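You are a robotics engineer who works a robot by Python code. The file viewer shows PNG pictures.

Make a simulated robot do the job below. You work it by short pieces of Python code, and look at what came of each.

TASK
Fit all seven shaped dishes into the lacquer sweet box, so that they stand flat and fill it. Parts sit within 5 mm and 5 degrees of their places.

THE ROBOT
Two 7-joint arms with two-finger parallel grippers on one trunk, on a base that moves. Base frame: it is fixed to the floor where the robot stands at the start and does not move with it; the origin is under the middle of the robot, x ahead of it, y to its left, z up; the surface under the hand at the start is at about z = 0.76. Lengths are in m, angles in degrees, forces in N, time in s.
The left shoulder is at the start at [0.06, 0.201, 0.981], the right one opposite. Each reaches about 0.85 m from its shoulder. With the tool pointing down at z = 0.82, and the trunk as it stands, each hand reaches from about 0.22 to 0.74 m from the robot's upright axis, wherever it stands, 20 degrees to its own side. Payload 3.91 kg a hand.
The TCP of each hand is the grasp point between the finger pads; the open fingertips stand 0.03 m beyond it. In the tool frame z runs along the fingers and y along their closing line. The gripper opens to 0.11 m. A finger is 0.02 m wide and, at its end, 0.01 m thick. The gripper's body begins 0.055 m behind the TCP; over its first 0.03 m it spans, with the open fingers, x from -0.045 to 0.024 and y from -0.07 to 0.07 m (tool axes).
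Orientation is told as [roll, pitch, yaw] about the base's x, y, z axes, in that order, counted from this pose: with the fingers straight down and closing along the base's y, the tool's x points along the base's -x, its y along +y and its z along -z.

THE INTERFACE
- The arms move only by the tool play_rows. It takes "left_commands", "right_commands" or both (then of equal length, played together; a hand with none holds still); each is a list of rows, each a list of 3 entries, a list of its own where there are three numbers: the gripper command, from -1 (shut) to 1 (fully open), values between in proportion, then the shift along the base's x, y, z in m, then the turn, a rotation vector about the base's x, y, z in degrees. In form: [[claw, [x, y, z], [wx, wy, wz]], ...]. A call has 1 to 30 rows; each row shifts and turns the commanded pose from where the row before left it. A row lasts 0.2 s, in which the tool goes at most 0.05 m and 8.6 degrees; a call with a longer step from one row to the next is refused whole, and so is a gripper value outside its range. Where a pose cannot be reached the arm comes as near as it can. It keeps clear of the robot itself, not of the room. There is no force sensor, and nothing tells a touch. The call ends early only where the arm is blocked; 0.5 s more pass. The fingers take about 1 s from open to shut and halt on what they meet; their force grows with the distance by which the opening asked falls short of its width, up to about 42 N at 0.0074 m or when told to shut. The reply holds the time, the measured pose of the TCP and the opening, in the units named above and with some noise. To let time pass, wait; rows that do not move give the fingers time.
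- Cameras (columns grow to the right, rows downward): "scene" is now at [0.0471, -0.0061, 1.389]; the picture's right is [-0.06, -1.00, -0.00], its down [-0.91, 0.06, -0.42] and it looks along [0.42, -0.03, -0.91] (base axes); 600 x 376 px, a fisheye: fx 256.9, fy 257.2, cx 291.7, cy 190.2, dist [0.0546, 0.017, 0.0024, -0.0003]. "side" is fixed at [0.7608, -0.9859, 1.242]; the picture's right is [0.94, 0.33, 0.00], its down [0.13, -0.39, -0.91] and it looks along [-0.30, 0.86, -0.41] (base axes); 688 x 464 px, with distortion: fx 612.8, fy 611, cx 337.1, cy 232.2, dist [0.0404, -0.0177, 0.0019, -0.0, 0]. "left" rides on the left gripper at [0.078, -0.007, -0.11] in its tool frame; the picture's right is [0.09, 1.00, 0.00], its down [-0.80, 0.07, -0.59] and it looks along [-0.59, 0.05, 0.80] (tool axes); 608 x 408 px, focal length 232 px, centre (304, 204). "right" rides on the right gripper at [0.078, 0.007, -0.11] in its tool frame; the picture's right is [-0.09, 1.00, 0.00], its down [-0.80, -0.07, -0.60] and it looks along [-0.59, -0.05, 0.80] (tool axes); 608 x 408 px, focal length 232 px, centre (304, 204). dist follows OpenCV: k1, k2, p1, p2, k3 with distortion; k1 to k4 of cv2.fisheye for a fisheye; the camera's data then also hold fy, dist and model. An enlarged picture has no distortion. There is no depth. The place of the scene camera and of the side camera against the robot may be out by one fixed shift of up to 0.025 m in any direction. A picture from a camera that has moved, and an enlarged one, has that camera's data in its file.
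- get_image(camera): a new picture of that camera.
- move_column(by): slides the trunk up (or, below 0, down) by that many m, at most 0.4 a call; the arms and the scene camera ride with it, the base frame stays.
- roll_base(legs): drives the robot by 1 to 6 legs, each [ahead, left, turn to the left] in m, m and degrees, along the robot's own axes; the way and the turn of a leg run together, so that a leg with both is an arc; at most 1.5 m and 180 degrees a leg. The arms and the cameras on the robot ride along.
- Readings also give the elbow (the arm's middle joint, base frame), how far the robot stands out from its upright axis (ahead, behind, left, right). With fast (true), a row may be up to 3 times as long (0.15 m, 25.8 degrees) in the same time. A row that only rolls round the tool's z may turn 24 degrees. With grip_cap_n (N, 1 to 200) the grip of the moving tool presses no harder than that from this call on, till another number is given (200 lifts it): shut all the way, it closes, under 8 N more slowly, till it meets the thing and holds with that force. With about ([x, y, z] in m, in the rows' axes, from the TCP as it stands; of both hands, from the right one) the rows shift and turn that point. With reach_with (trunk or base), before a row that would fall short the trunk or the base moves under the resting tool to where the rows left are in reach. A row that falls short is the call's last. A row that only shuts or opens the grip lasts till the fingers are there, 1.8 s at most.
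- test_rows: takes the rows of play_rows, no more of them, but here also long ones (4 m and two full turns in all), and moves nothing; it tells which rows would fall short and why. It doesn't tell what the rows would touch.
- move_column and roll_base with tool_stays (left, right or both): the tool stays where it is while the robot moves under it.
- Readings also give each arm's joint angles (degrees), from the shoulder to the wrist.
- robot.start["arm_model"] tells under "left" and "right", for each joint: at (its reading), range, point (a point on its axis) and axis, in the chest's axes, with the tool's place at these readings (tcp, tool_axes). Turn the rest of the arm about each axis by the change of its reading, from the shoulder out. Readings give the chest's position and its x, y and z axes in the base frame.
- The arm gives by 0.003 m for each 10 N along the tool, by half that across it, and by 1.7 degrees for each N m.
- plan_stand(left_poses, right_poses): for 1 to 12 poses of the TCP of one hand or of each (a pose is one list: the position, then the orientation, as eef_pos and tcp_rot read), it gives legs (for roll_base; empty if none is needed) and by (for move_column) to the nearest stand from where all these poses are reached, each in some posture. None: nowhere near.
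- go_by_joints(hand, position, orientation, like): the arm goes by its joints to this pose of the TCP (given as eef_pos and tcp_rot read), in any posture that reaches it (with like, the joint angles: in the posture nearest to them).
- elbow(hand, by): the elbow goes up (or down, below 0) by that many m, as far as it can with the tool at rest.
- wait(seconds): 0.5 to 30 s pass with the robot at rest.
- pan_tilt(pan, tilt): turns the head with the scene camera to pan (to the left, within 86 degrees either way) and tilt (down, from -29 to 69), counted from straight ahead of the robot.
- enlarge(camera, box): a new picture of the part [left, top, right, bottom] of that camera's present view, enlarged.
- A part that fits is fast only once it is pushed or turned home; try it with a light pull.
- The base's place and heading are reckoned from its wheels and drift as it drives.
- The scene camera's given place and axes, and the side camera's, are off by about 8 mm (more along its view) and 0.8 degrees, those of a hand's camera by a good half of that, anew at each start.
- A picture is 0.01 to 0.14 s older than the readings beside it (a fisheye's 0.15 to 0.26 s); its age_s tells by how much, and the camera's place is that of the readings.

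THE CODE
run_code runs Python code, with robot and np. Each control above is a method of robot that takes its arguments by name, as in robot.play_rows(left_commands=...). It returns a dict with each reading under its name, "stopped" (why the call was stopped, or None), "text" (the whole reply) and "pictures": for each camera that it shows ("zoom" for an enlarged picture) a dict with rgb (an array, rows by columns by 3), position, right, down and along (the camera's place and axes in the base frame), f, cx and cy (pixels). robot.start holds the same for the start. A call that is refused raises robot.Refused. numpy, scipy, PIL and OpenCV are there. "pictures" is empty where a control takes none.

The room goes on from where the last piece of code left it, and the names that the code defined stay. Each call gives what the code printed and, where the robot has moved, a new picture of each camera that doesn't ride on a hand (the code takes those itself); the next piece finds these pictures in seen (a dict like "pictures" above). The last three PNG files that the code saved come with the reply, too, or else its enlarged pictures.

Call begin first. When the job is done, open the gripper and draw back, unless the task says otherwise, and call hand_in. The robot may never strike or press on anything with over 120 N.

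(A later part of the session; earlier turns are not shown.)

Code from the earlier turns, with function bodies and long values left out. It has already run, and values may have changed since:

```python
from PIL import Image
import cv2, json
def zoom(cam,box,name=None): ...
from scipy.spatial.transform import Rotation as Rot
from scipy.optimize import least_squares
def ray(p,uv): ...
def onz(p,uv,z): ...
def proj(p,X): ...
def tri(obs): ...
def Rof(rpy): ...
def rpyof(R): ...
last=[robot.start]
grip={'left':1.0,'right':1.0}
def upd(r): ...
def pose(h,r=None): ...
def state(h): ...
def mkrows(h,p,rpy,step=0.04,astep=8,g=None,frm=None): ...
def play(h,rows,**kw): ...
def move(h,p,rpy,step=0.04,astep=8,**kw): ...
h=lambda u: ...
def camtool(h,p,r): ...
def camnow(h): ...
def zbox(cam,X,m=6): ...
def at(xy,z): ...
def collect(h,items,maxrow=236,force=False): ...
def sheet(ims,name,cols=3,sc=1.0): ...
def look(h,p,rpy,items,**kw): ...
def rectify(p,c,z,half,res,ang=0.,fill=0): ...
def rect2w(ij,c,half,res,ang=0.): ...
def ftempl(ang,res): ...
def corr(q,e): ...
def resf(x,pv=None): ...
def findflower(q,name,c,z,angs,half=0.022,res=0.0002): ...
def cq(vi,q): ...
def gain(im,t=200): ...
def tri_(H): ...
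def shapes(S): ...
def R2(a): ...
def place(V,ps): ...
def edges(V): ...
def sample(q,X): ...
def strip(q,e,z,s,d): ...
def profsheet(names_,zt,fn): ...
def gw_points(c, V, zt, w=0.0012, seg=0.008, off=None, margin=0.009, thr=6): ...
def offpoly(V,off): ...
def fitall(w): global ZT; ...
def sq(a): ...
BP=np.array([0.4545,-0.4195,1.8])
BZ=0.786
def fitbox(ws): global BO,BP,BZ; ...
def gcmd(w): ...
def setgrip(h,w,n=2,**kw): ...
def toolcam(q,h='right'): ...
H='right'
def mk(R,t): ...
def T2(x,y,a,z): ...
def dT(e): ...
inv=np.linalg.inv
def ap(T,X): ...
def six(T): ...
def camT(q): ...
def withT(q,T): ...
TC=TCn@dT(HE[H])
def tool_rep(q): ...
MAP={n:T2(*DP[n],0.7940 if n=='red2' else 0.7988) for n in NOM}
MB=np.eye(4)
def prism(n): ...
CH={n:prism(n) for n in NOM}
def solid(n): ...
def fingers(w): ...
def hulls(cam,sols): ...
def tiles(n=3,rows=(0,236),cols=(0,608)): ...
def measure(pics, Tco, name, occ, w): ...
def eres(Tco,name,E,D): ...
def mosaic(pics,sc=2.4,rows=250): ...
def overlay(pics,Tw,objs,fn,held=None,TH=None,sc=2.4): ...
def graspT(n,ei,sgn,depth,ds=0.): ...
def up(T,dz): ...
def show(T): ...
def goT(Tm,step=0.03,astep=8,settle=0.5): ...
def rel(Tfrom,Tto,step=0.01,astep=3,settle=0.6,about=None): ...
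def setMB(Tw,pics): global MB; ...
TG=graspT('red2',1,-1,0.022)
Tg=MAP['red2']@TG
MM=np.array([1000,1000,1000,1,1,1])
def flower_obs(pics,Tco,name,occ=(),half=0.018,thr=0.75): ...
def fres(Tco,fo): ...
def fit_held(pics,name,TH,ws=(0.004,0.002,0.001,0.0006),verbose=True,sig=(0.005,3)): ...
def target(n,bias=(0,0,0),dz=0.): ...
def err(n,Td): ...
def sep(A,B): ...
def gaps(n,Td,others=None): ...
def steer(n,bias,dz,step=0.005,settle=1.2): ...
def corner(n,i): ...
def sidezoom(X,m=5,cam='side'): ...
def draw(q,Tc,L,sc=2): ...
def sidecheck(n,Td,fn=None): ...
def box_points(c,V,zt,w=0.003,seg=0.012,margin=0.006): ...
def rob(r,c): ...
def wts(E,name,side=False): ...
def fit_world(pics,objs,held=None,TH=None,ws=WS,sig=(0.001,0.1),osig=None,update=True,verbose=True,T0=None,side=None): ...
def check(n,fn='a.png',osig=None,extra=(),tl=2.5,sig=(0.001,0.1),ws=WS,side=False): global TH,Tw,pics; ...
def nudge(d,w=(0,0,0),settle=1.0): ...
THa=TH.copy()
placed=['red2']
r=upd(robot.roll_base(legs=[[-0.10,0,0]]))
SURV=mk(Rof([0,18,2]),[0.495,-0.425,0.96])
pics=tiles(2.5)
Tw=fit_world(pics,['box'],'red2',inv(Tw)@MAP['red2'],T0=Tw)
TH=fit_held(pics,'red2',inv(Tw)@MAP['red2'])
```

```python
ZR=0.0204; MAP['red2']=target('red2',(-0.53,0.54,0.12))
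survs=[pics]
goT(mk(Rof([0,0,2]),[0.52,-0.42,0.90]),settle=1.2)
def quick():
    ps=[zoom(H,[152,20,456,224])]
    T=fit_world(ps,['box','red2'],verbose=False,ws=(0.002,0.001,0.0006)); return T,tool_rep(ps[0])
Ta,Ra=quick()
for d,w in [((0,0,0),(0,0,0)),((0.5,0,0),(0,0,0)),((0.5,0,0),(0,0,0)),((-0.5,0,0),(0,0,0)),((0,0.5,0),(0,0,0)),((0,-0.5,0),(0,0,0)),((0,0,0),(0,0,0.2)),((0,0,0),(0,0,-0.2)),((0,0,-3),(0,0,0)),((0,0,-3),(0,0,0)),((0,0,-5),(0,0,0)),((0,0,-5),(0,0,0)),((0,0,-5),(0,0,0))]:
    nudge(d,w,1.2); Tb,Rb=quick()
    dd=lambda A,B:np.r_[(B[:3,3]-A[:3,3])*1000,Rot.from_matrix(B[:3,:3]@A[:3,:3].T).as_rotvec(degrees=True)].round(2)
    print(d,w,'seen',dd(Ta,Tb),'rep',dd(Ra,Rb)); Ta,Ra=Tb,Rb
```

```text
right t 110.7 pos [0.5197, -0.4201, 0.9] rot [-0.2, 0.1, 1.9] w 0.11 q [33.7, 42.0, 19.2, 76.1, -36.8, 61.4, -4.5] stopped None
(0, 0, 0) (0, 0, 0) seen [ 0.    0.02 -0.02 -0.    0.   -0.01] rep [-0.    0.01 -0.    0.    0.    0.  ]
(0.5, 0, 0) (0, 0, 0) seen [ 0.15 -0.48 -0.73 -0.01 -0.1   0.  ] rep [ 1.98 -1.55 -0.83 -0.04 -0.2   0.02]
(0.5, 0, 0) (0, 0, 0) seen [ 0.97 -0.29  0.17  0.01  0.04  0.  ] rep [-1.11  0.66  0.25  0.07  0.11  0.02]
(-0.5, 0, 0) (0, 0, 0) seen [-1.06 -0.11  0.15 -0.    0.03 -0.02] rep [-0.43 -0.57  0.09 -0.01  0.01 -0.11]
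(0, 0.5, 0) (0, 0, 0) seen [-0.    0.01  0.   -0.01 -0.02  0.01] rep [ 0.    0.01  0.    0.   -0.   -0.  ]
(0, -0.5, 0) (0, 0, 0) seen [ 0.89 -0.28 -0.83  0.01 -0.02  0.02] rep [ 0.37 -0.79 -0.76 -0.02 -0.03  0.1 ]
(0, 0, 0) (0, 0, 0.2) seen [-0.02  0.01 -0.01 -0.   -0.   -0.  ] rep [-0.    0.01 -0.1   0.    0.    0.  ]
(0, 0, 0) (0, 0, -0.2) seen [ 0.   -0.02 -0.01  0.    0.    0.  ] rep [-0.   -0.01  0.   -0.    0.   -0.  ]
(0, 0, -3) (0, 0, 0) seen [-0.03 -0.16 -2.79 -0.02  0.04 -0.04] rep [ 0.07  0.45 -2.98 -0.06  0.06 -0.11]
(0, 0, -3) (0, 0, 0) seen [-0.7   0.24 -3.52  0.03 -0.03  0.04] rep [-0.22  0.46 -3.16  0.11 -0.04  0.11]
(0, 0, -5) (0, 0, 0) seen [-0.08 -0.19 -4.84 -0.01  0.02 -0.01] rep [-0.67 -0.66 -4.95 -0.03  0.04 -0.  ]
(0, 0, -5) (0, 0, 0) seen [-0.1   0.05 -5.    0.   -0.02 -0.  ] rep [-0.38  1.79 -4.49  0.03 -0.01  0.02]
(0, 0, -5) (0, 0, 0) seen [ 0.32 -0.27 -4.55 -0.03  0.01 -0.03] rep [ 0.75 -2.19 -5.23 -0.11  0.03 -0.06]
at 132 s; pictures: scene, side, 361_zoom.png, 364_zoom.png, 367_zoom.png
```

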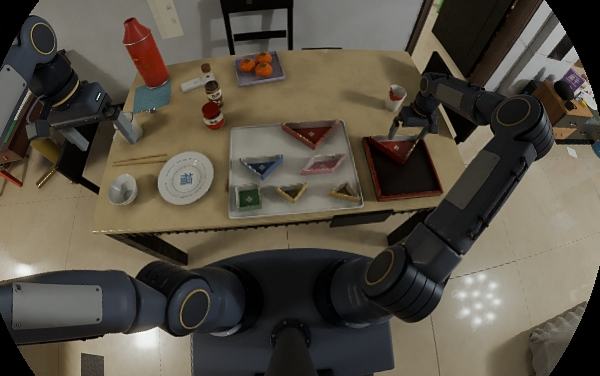

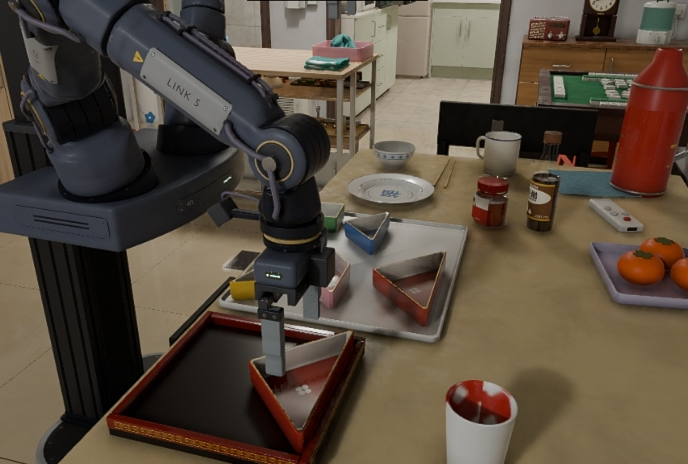

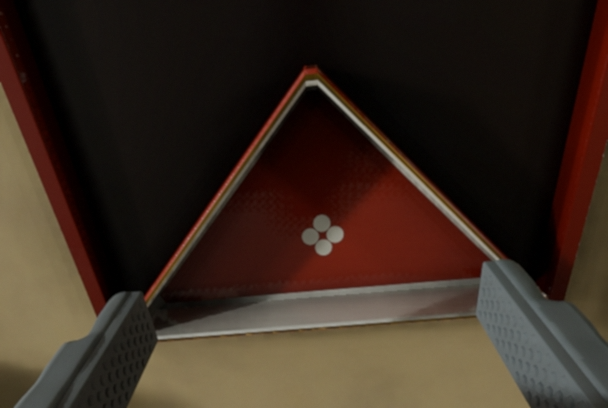

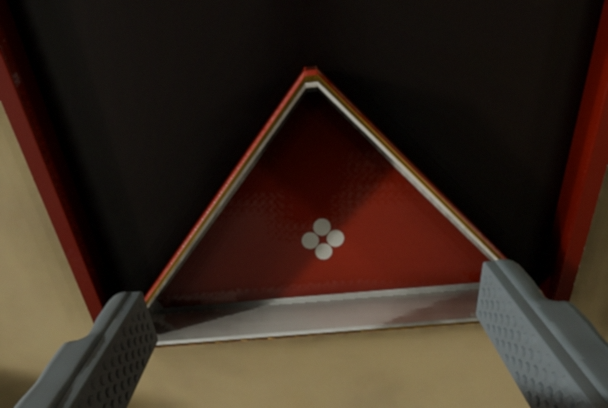

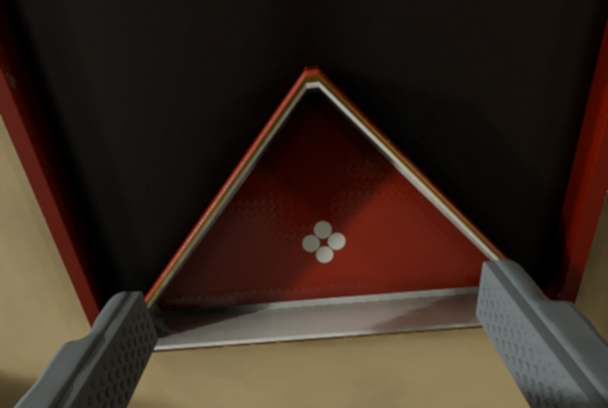

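```python
ontray=['red1','pink','blue','y1','y2','green']
def approach(n,ei,sgn,depth,ds=0.,w=0.022,via=0.93):
    global TG,Tg,Tw,pics
    TG=graspT(n,ei,sgn,depth,ds); Tg=MAP[n]@TG; print('grasp',show(Tg))
    P,R=pose(H)
    if P[2]<via-0.005: move(H,[P[0],P[1],via],rpyof(R),step=0.03)
    setgrip(H,w)
    T=Tg.copy(); T[2,3]=via; st=goT(T,settle=0.5)
    if st: return
    goT(up(Tg,depth+0.012),step=0.015,settle=1.2)
    pics=tiles(2.5); Tw=fit_world(pics,ontray,osig={n:(0.0003,0.1)},update=False); print('tool vs hover',(six(inv(up(Tg,depth+0.012))@Tw)*MM).round(2))
    overlay(pics,Tw,ontray,'a.png')
def grab(n):
    global Tw,TH,pics
    rel(Tw,Tg,step=0.008,settle=1.2)
    pics=tiles(2.5); Tw=fit_world(pics,ontray,verbose=False); e=six(inv(Tg)@Tw)*MM; print('tool in grasp frame',e.round(2))
    if abs(e[2])>1.0 or abs(e[1])>1.0:
        rel(Tw,Tg,settle=1.2); pics=tiles(2.5); Tw=fit_world(pics,ontray,verbose=False); e=six(inv(Tg)@Tw)*MM; print('tool in grasp frame',e.round(2))
    setgrip(H,0.010); print('width',setgrip(H,0))
    rel(Tw,up(Tw,0.015),step=0.005,settle=1.0); state(H)
    pics=tiles(2.5); TH=fit_held(pics,n,inv(Tw)@MAP[n]); print('held vs plan',(six(TG@TH)*MM).round(2))
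    ontray.remove(n); Tw=fit_world(pics,ontray,n,TH,verbose=False)
    overlay(pics,Tw,ontray,'a.png',n,TH)
approach('red1',2,1,0.017)
```

```text
grasp [  0.6368  -0.1123   0.8118   0.       0.     -88.1701]
right t 139.2 pos [0.6335, -0.114, 0.9303] rot [-0.3, -0.5, -88.2] w 0.0223 q [-9.5, 62.0, 3.1, 50.2, -23.9, 73.7, 107.2] stopped None
right t 142.2 pos [0.6373, -0.1131, 0.8415] rot [0.1, 0.2, -88.2] w 0.0223 q [-6.9, 69.5, 1.8, 51.4, -23.8, 63.8, 107.2] stopped None
   red1 e0:59/-0.01 e1:21/-0.00 e2:37/-0.02 [ 0.03 -0.  ]
   pink e0:6/-0.03 e1:20/0.01 e3:1/-0.00 
  tool corr [-0.26  0.89 -1.79 -0.06 -0.05 -0.03] sd [0.22 0.16 0.13 0.05 0.07 0.06]
   red1 moved [ 0.23 -0.03 -0.01] sd [0.13 0.17 0.06]
tool vs hover [-0.74  2.22 -0.63 -0.01  0.22 -0.08]
at 142 s; pictures: scene, side, a.png
```

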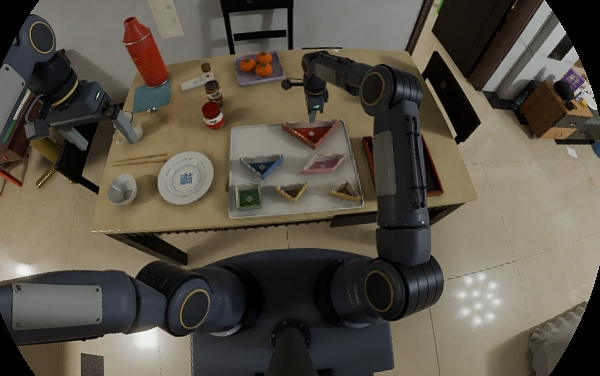

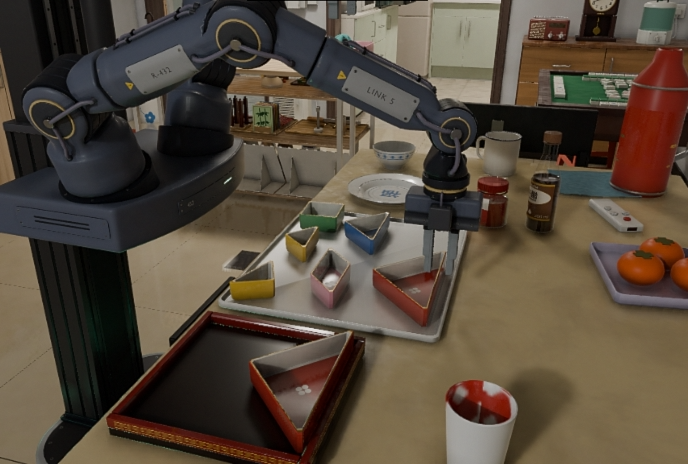

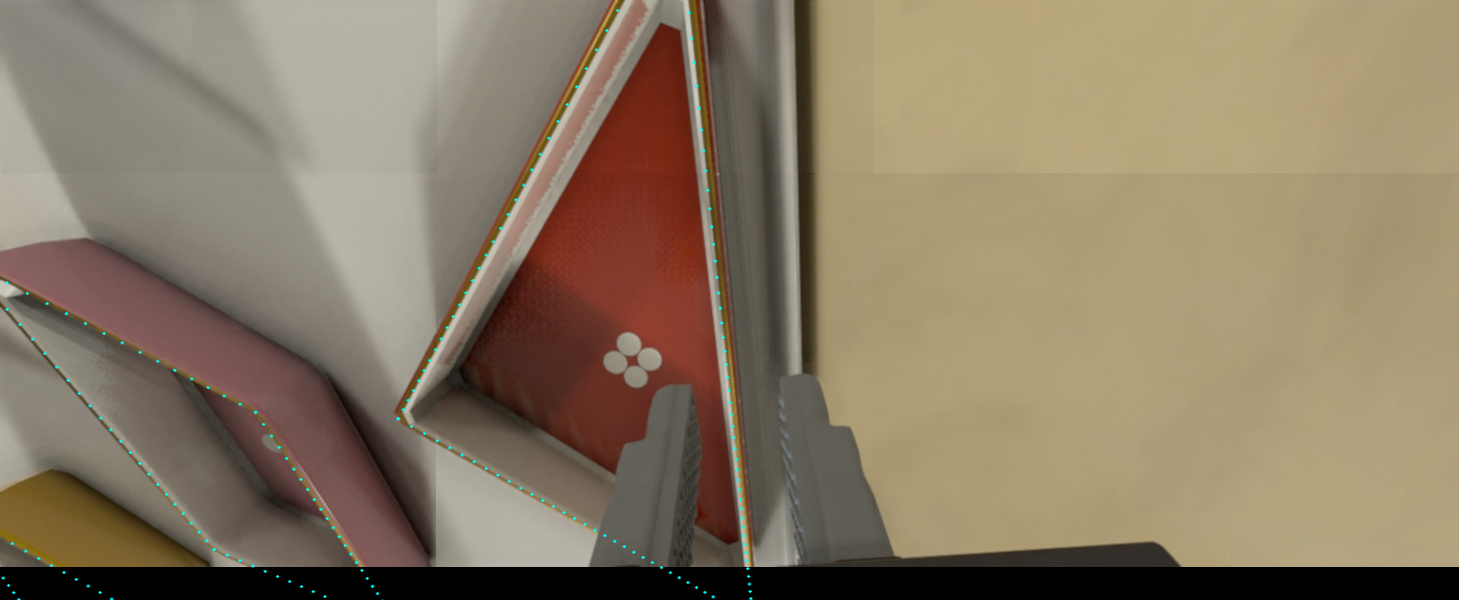

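```python
grab('red1')
q=zoom('side',[350,220,470,340],'b.png')
```

```text
rel [ -2.24   0.67 -29.63] [-0.22  0.01 -0.08] None
tool in grasp frame [ 0.54 -0.5  -0.11  0.03 -0.21 -0.1 ]
width 0.0031
rel [ 0.  0. 15.] [0. 0. 0.] None
right t 149.8 pos [0.6344, -0.1119, 0.8274] rot [-0.2, -0.3, -88.1] w 0.0031 q [-7.2, 70.6, 0.8, 52.0, -23.8, 62.2, 107.7] stopped None
held red1 pts [51 11 21] mad 0.010 flower (0.95, array([0.08, 0.02])) sd [0.03 0.13 0.22 0.44 0.15 0.08]
held vs plan [-0.72 -0.57 -2.26  0.52 -2.97 -0.12]
at 150 s; pictures: scene, side, a.png, b.png
```

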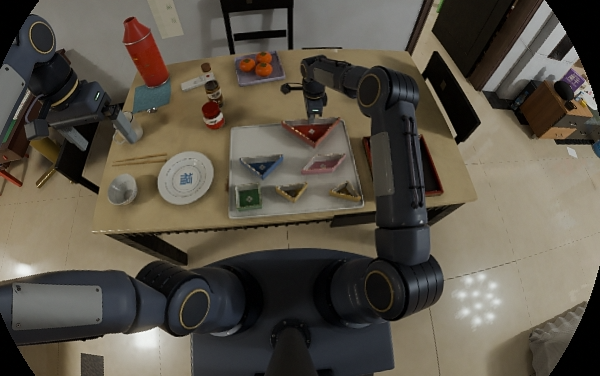

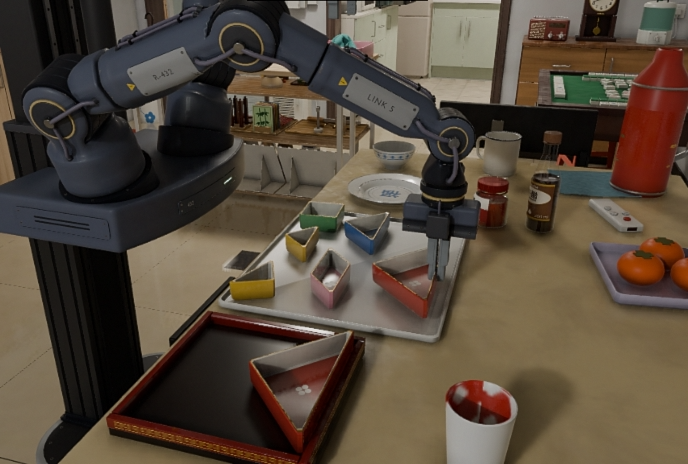

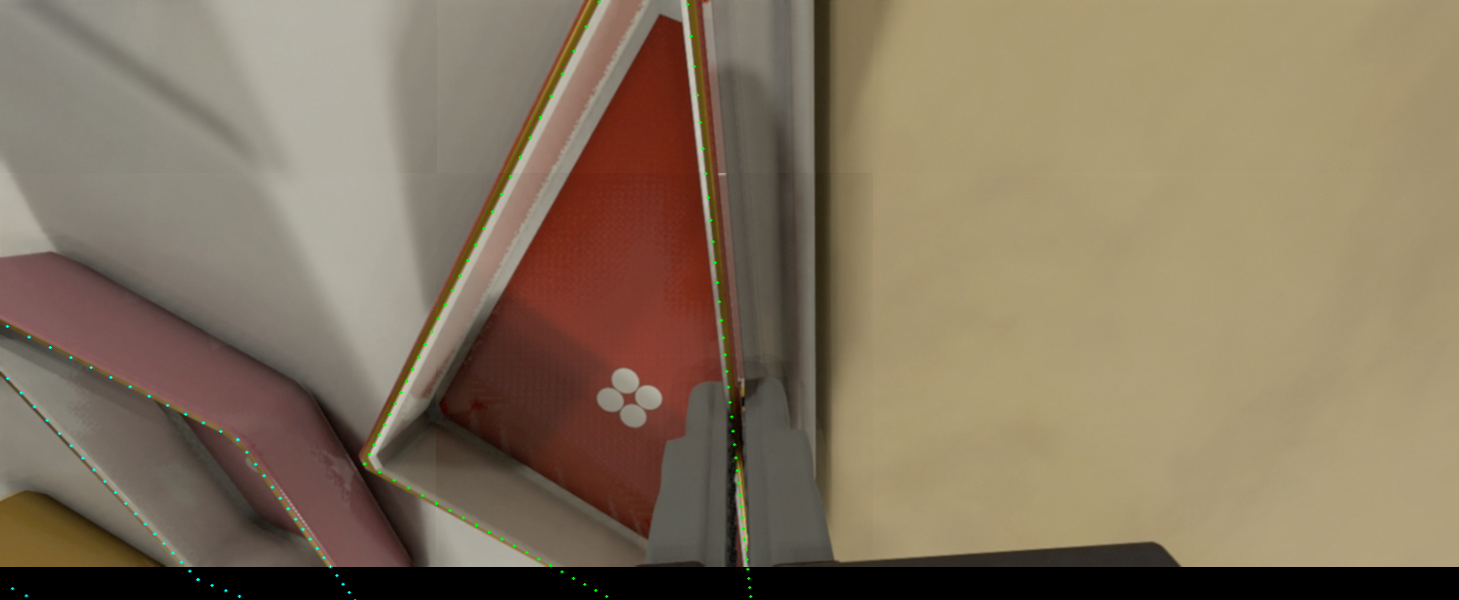

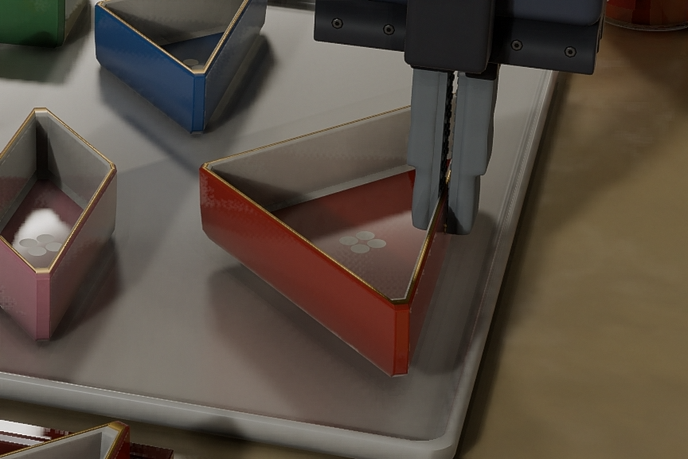

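```python
PIV=[None]
def fit_held(pics,name,TH,ws=(0.004,0.002,0.001,0.0006),verbose=True,sig=(0.005,3)):
    wd=last[0][H+'_width']; T0=TH.copy(); x=np.zeros(6)
    pri=np.r_[[sig[0]]*3,[np.radians(sig[1])]*3]
    for w in ws:
        E,D,UV=measure(pics,inv(TH)@TC,name,[ap(inv(TH),f) for f in fingers(wd)],w)
        fo=flower_obs(pics,inv(TH)@TC,name); W=wts(E,name)*0.7; cc=max(0.0002,w/2.5)
        def f(e):
            T=T0@dT(x+e); Tco=inv(T)@TC
            return np.r_[rob(eres(Tco,name,E,D),cc)/W,rob(fres(Tco,fo),cc*2)/0.00007,(x+e)/pri,[] if PIV[0] is None else [(T[0,2]-PIV[0])/np.radians(0.15)]]
        s=least_squares(f,np.zeros(6),x_scale=pri)
        x=x+s.x; TH=T0@dT(x)
    sd=np.sqrt(np.diag(np.linalg.inv(s.jac.T@s.jac))); r_=eres(inv(TH)@TC,name,E,D)*1000
    if verbose: print('held',name,' '.join('e%d:%d/%.2f'%(i,(E==i).sum(),np.median(r_[E==i])) for i in np.unique(E)),'flower',None if fo is None else (round(float(fo[1]),2),(fres(inv(TH)@TC,fo)*1000).round(2)),'sd',(sd*np.r_[[1000]*3,[57.3]*3]).round(2))
    return TH
PIV[0]=(inv(Tw)@MAP['red1'])[0,2]; print(np.degrees(PIV[0]),np.degrees(TH[0,2]))
TH=fit_held(pics,'red1',TH); print((six(TG@TH)*MM).round(2))
rel(Tw,up(Tw,0.055),step=0.01)
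goT(T2(0.53,-0.22,50,0.88)@inv(TH),step=0.02,astep=5)
goT(target('red1',(-1,1,0),0.06)@inv(TH),step=0.02,astep=5,settle=1.2)
check('red1',sig=(0.0015,0.1))
```

```text
-0.3280698532168135 -0.513290962879398
held red1 e0:51/-0.01 e1:11/-0.01 e2:21/-0.01 flower (0.95, array([0.07, 0.01])) sd [0.05 0.06 0.13 0.14 0.12 0.06]
[-0.7  -0.52 -2.34  0.36 -2.9  -0.07]
rel [ 0.  0. 55.] [0. 0. 0.] None
right t 155.5 pos [0.5531, -0.1923, 0.8939] rot [-2.7, 0.1, -40.4] w 0.0031 q [2.5, 49.3, 9.5, 79.0, -34.0, 60.4, 64.0] stopped None
right t 159.1 pos [0.4496, -0.3085, 0.8792] rot [-3.1, -0.4, 1.8] w 0.0031 q [23.5, 33.9, 15.3, 103.9, -44.5, 47.2, 19.2] stopped None
held red1 e0:51/-0.01 e1:11/0.01 e2:21/-0.01 flower (0.91, array([0.07, 0.03])) sd [0.05 0.06 0.13 0.14 0.12 0.06]
   box e0:21/0.00 e2:33/-0.01 e4:20/-0.01 e6:34/0.42 
  tool corr [ 0.01  0.54  0.85 -0.02 -0.03  0.05] sd [1.5  0.19 0.39 0.1  0.07 0.07]
 >> dish error (mm,deg) [-1.38  0.24 60.25 -0.03 -0.11  0.02] gaps {'left': 0.34, 'red2': 1.67} | in hand [-0.69 -0.58 -2.28  0.33 -3.05 -0.06]
at 159 s; pictures: scene, side, a.png
```

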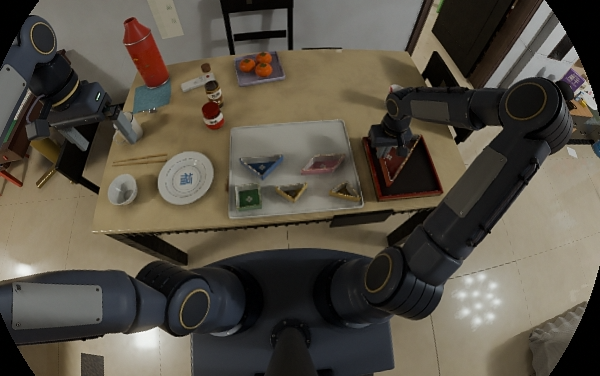

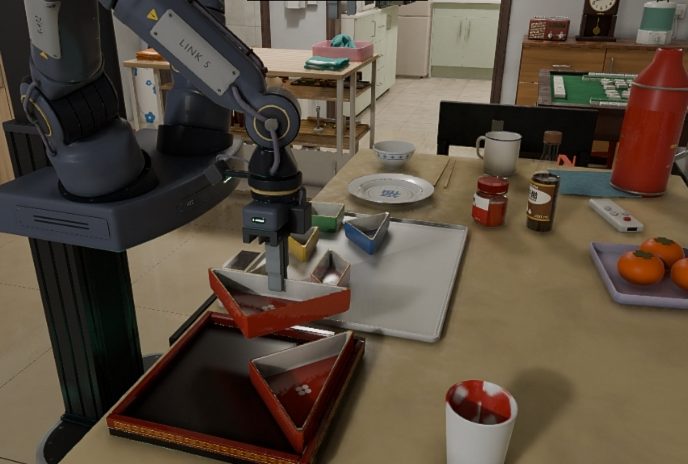

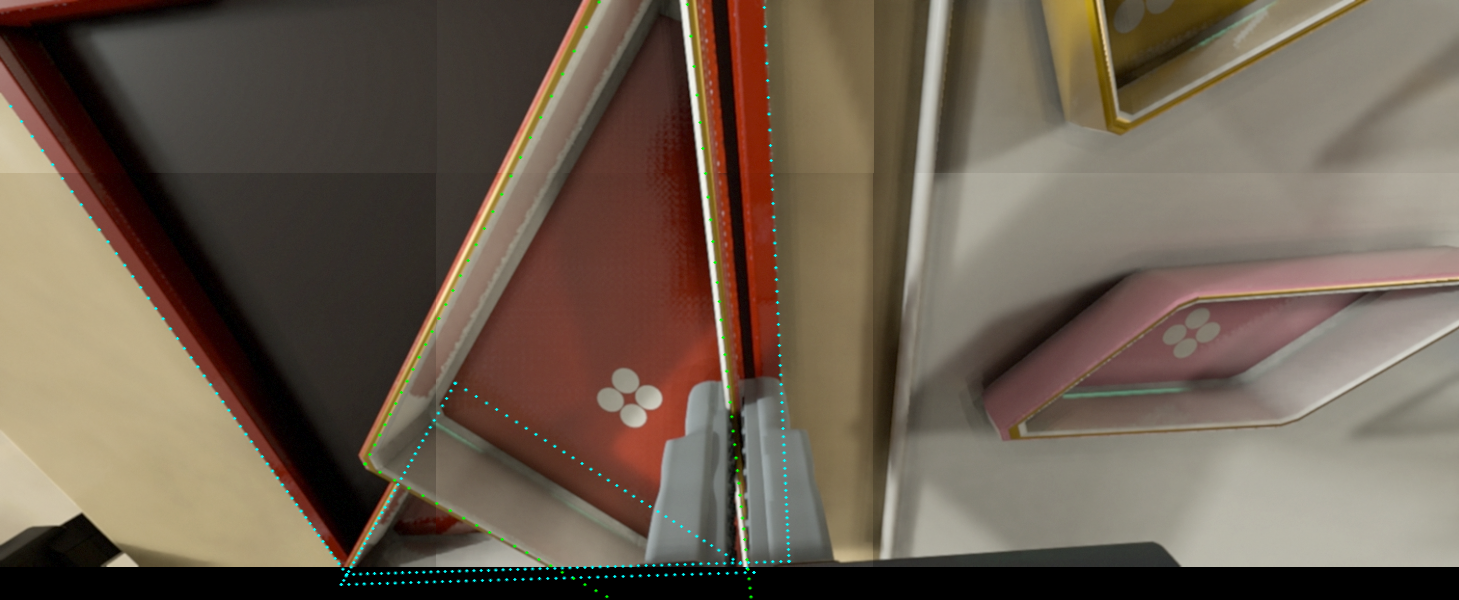

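```python
EX=('pink','y2')
check('red1',None,extra=EX); sidecheck('red1',Tw@TH)
steer('red1',(-2.5,0,0),0.036); check('red1',None,extra=EX); sidecheck('red1',Tw@TH)
steer('red1',(-2.5,-0.2,0),0.017); check('red1',extra=EX); sidecheck('red1',Tw@TH,'b.png')
```

```text
held red1 e0:51/-0.01 e1:11/0.01 e2:21/-0.01 flower (0.91, array([0.07, 0.03])) sd [0.05 0.06 0.13 0.14 0.12 0.06]
   box e0:21/-0.12 e2:33/-0.02 e4:20/-0.11 e6:34/0.45 
   pink e0:12/0.01 e1:26/-0.02 e2:14/-0.03 e3:17/-0.11 [0.05 0.1 ]
   y2 e0:3/0.00 e1:8/0.06 
  tool corr [ 0.08  0.39  0.85 -0.04 -0.11  0.03] sd [0.1  0.07 0.04 0.02 0.04 0.03]
 >> dish error (mm,deg) [-1.43  0.09 60.24 -0.   -0.18  0.05] gaps {'left': 0.45, 'red2': 1.61} | in hand [-0.69 -0.58 -2.28  0.33 -3.05 -0.06]
   side res {0: (22, -1.25, -1.23), 1: (7, -1.13, -1.24), 2: (26, 1.11, 1.55)}
rel [ -1.    -0.12 -24.23] [-0.    0.18 -0.05] None
held red1 e0:51/-0.02 e1:11/0.01 e2:21/-0.02 flower (0.91, array([0.08, 0.05])) sd [0.05 0.06 0.13 0.14 0.12 0.06]
   box e0:17/-0.14 e2:23/-0.03 e4:4/0.15 e6:25/0.44 
   pink e0:4/0.01 e1:18/-0.02 e2:3/-0.08 e3:17/-0.09 
   y2 e0:3/-0.05 e1:8/0.05 
  tool corr [-0.22 -0.18  0.72 -0.   -0.09  0.06] sd [0.1  0.07 0.04 0.02 0.05 0.03]
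 >> dish error (mm,deg) [-3.29 -0.19 34.79  0.18 -0.13 -0.02] gaps {'near': 2.29, 'left': 0.67, 'red2': 2.71} | in hand [-0.71 -0.57 -2.25  0.31 -3.05 -0.07]
   side res {0: (23, -1.25, -1.27), 1: (5, -1.13, -1.25), 2: (22, 1.05, 1.22)}
rel [  0.81   0.05 -17.91] [-0.19  0.13  0.02] None
held red1 e0:51/-0.01 e1:11/0.01 e2:21/-0.01 flower (0.9, array([0.06, 0.04])) sd [0.05 0.06 0.13 0.14 0.12 0.06]
   box e0:16/-0.12 e2:14/-0.06 e6:17/0.45 
   red2 e1:8/0.04 
   pink e0:1/-0.06 e1:12/0.02 e2:3/-0.31 e3:3/-0.10 
   y2 e0:3/0.03 e1:6/0.07 
  tool corr [-0.51  1.58  0.56  0.07 -0.12 -0.04] sd [0.05 0.07 0.04 0.02 0.05 0.02]
 >> dish error (mm,deg) [-2.62 -0.66 17.63 -0.15 -0.08  0.06] gaps {'near': 2.92, 'left': 1.17, 'red2': 1.94} | in hand [-0.68 -0.55 -2.22  0.31 -3.05 -0.05]
   side res {0: (24, -1.07, -0.96), 1: (5, -1.21, -1.2), 2: (26, 0.78, 1.27)}
at 164 s; pictures: scene, side, a.png, b.png
```

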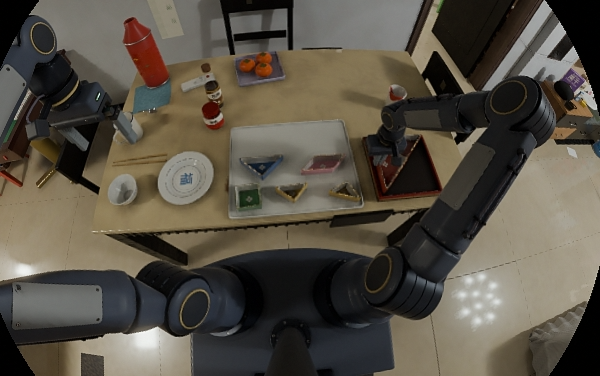

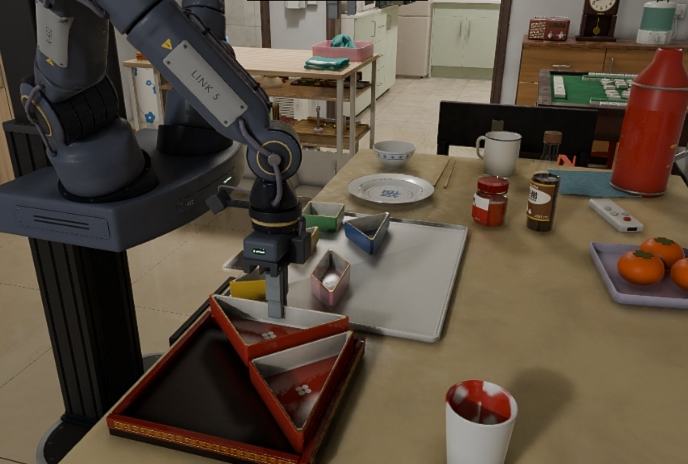

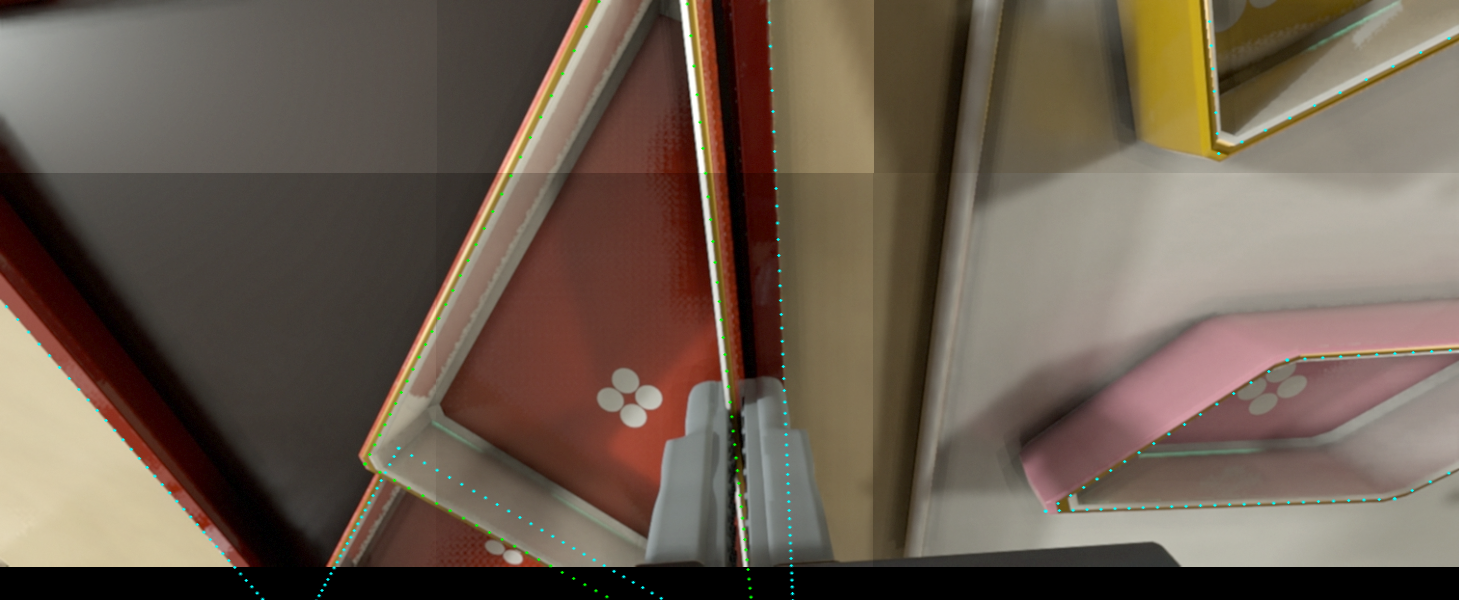

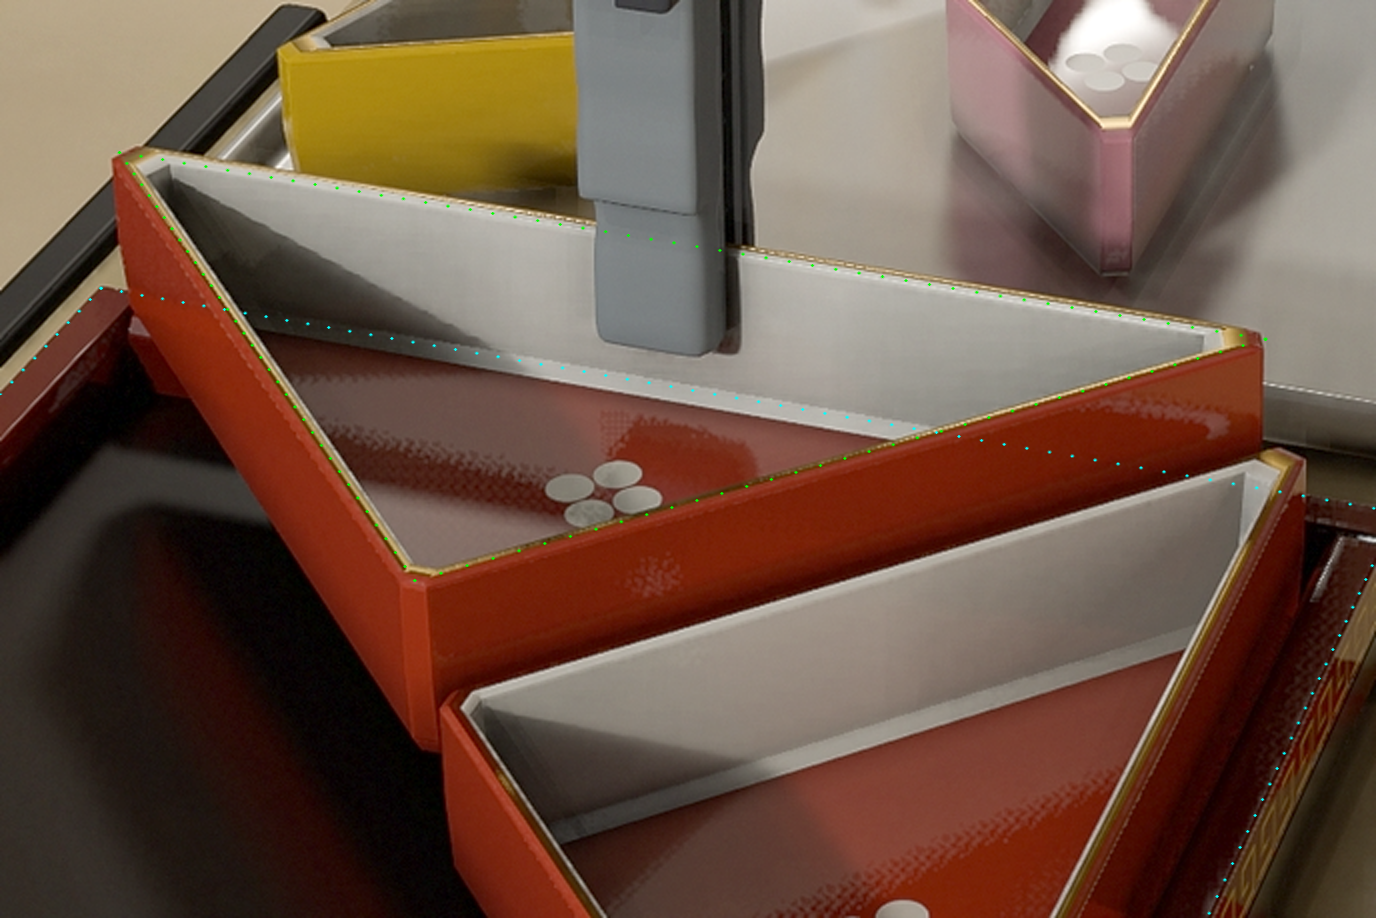

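```python
steer('red1',(-1.3,-0.1,0),0.008); check('red1',None,extra=EX)
steer('red1',(0.2,0.15,0),0.002); check('red1',extra=EX,osig={'red2':(0.0005,0.2)})
```

```text
rel [ 1.36  0.56 -9.54] [ 0.15  0.08 -0.06] None
held red1 e0:51/-0.01 e1:11/0.00 e2:21/-0.01 flower (0.89, array([0.05, 0.05])) sd [0.05 0.06 0.13 0.14 0.12 0.06]
   box e0:15/-0.11 e2:9/-0.03 e6:11/0.44 
   red2 e1:9/0.02 
   pink e1:8/0.02 e2:1/-0.21 e3:3/-0.09 
   y2 e0:3/0.02 e1:4/0.08 
  tool corr [ 0.38  0.64  0.43  0.02 -0.15  0.09] sd [0.05 0.07 0.06 0.02 0.05 0.02]
 >> dish error (mm,deg) [-1.37  0.32  9.12 -0.01 -0.06  0.05] gaps {'left': 0.21, 'red2': 1.8} | in hand [-0.68 -0.55 -2.22  0.3  -3.06 -0.05]
rel [ 1.62 -0.12 -7.11] [ 0.01  0.06 -0.05] None
held red1 e0:51/-0.01 e1:11/0.00 e2:21/-0.01 flower (0.88, array([0.06, 0.05])) sd [0.05 0.06 0.13 0.14 0.12 0.06]
   box e0:15/-0.10 e2:8/-0.02 e4:3/-0.21 e6:9/0.45 
   red2 e1:7/-0.00 
   pink e1:6/-0.03 e2:2/-0.09 e3:4/-0.09 
   y2 e0:2/-0.02 e1:3/0.04 
  tool corr [-0.31 -0.34  1.33  0.04 -0.13  0.18] sd [0.11 0.07 0.05 0.02 0.05 0.04]
   red2 moved [-0.33 -0.33 -0.03] sd [0.38 0.38 0.16]
 >> dish error (mm,deg) [ 0.55  0.23  1.02 -0.06 -0.03 -0.07] gaps {'left': 0.27, 'red2': 0.21} | in hand [-0.67 -0.57 -2.25  0.3  -3.01 -0.04]
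at 168 s; pictures: scene, side, a.png
```

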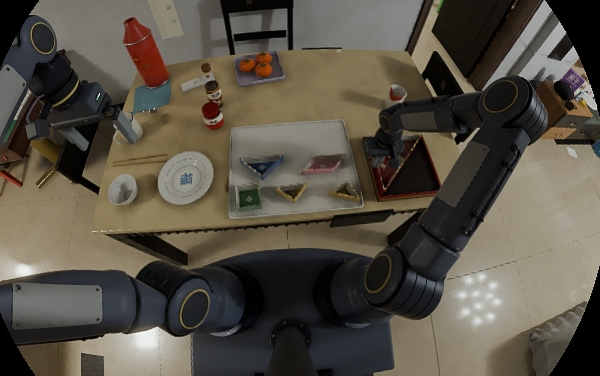

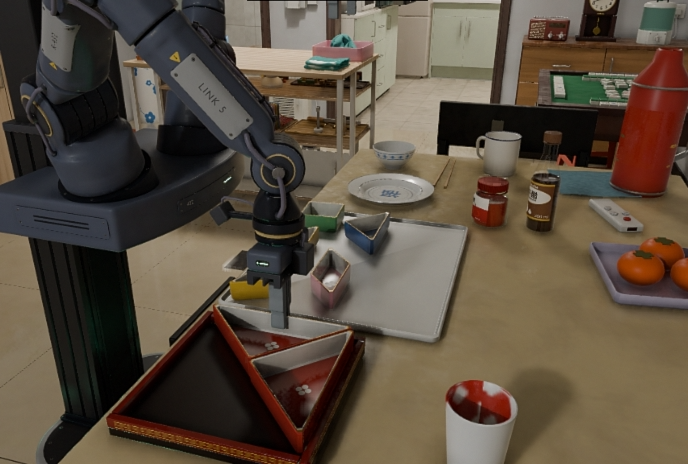

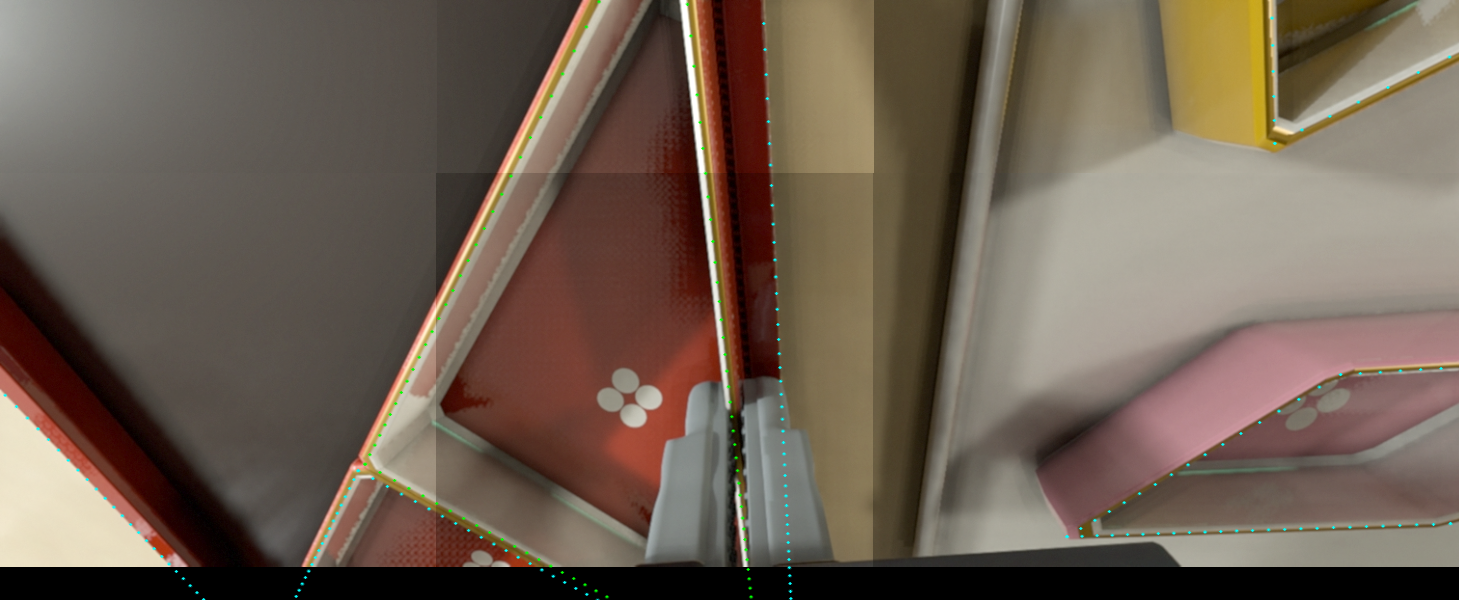

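```python
def release(n,w=0.014,lift=0.04):
    global placed
    MAP[n]=Tw@TH; e=six(MAP[n]); MAP[n]=T2(e[0],e[1],e[5],BZ+ZR)
    print('open',setgrip(H,w)); play(H,[[grip[H],[0,0,lift/5],[0,0,0]]]*5)
    if n not in placed: placed.append(n)
SURV=mk(Rof([0,18,2]),[0.485,-0.425,0.965])
def survey(T=None,fn='a.png',sg=(0.001,0.5)):
    global pics,Tw
    P,R=pose(H)
    if P[2]<0.89: move(H,[P[0],P[1],0.90],rpyof(R))
    goT(SURV if T is None else T,settle=0.5); setgrip(H,0.11); upd(robot.wait(seconds=0.5))
    pics=tiles(3,cols=(150,460),rows=(0,240))
    Tw=fit_world(pics,['box']+placed,osig={n:sg for n in placed},sig=(0.0015,0.1))
    for n in placed: print(n,err(n,MAP[n])[[0,1,5]],gaps(n,MAP[n]))
    overlay(pics,Tw,['box']+placed,fn,sc=3)
    im=Image.open(fn); im.crop((450,0,1380,730)).save(fn)
nudge((0,0,-2),settle=1.2); check('red1',None,extra=EX)
release('red1'); survey(); survs.append(pics)
```

```text
held red1 e0:51/-0.01 e1:11/0.01 e2:21/-0.01 flower (0.86, array([0.06, 0.04])) sd [0.05 0.06 0.13 0.14 0.12 0.06]
   box e0:13/-0.10 e2:6/-0.02 e6:8/0.49 
   red2 e1:7/0.01 
   pink e1:4/-0.01 e2:2/-0.11 e3:4/-0.07 
   y2 e0:2/0.00 e1:3/0.03 
  tool corr [ 0.45  0.54  0.46  0.05 -0.08  0.18] sd [0.05 0.06 0.05 0.02 0.05 0.02]
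 >> dish error (mm,deg) [ 0.39  0.35 -0.73 -0.08 -0.12 -0.07] gaps {'left': 0.16, 'red2': 0.36} | in hand [-0.67 -0.57 -2.25  0.31 -3.   -0.04]
open 0.0135
right t 176.3 pos [0.4838, -0.4262, 0.9651] rot [0.2, 18.1, 1.6] w 0.0135 q [28.0, 41.3, 15.5, 65.6, -33.7, 88.6, -8.3] stopped None
   box e1:40/0.01 e2:24/0.01 e5:38/-0.05 e6:27/0.36 
   red2 e0:35/-0.00 e1:47/-0.00 
   red1 e0:47/0.02 e1:31/-0.01 e2:29/0.01 
  tool corr [-0.53  0.29 -0.66 -0.01  0.05 -0.04] sd [0.32 0.41 0.26 0.09 0.08 0.05]
   red2 moved [0.3  0.36 0.01] sd [0.15 0.22 0.07]
   red1 moved [ 0.19 -0.34  0.09] sd [0.2  0.16 0.07]
red2 [-0.56  0.57  0.11] {'far': 1.0, 'red1': 0.41}
red1 [0.73 0.53 0.02] {'left': 0.06, 'red2': 0.41}
at 179 s; pictures: scene, side, a.png
```

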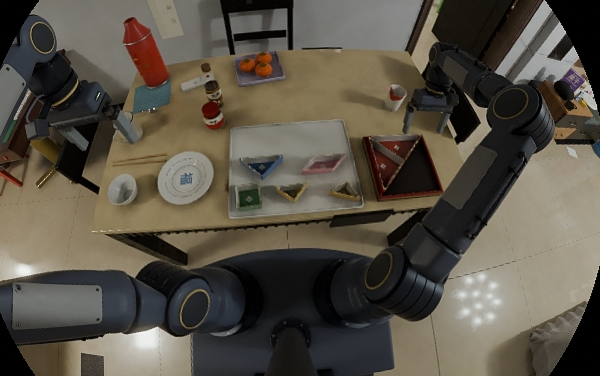

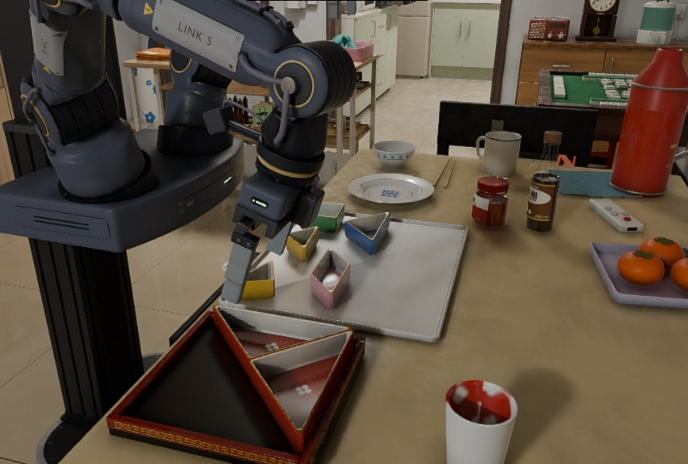

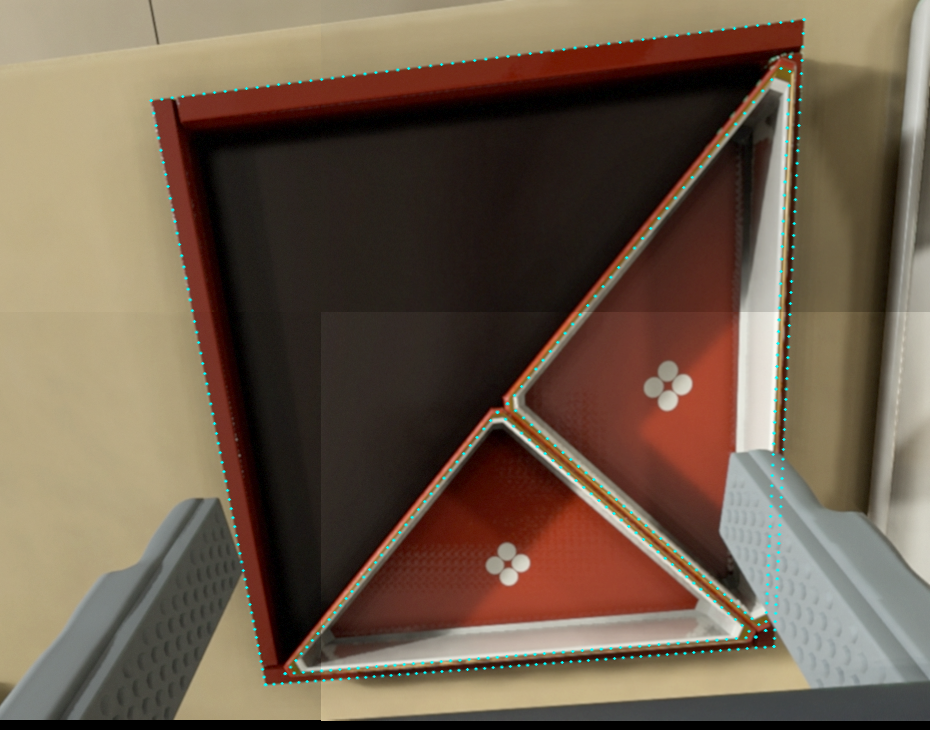

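```python
def closeups(pts,fn,half=0.02,res=0.00008,z=None):
    ims=[]
    for b in pts:
        X=ap(MAP['box'],np.r_[b,ZR])[0]; cam=withT(dict(f=232.3,cx=304,cy=204),Tw@TC); bx,_=zbox(cam,X[None]); q=zoom(H,bx); c=withT(q,Tw@TC)
        im=rectify(c,X[:2],X[2] if z is None else z,half,res,BP[2]); im=np.clip((im/255.)**0.7*330,0,255).astype(np.uint8); n_=im.shape[0]
        def topx(Wp): L=ap(inv(MAP['box']),Wp)[:,:2]-b; return np.stack([(n_-1)/2-L[:,1]/res,(n_-1)/2-L[:,0]/res],1)
        for n in placed:
            for a,t,nn,L in edges(CH[n]):
                for uv in topx(ap(MAP[n],at(a+np.linspace(0,L,max(2,int(L/0.003)))[:,None]*t,0))): cv2.circle(im,tuple(int(k) for k in np.round(uv*16)),16,(0,255,255),-1,cv2.LINE_AA,4)
        ims.append(im)
    sheet(ims,fn,cols=3)
closeups([(0.005,0.005),(0.05,0.05),(0.10,-0.02),(-0.1,0.1),(-0.03,0.10),(0.1,-0.1)],'a.png')
```

```text
at 179 s; pictures: a.png
```

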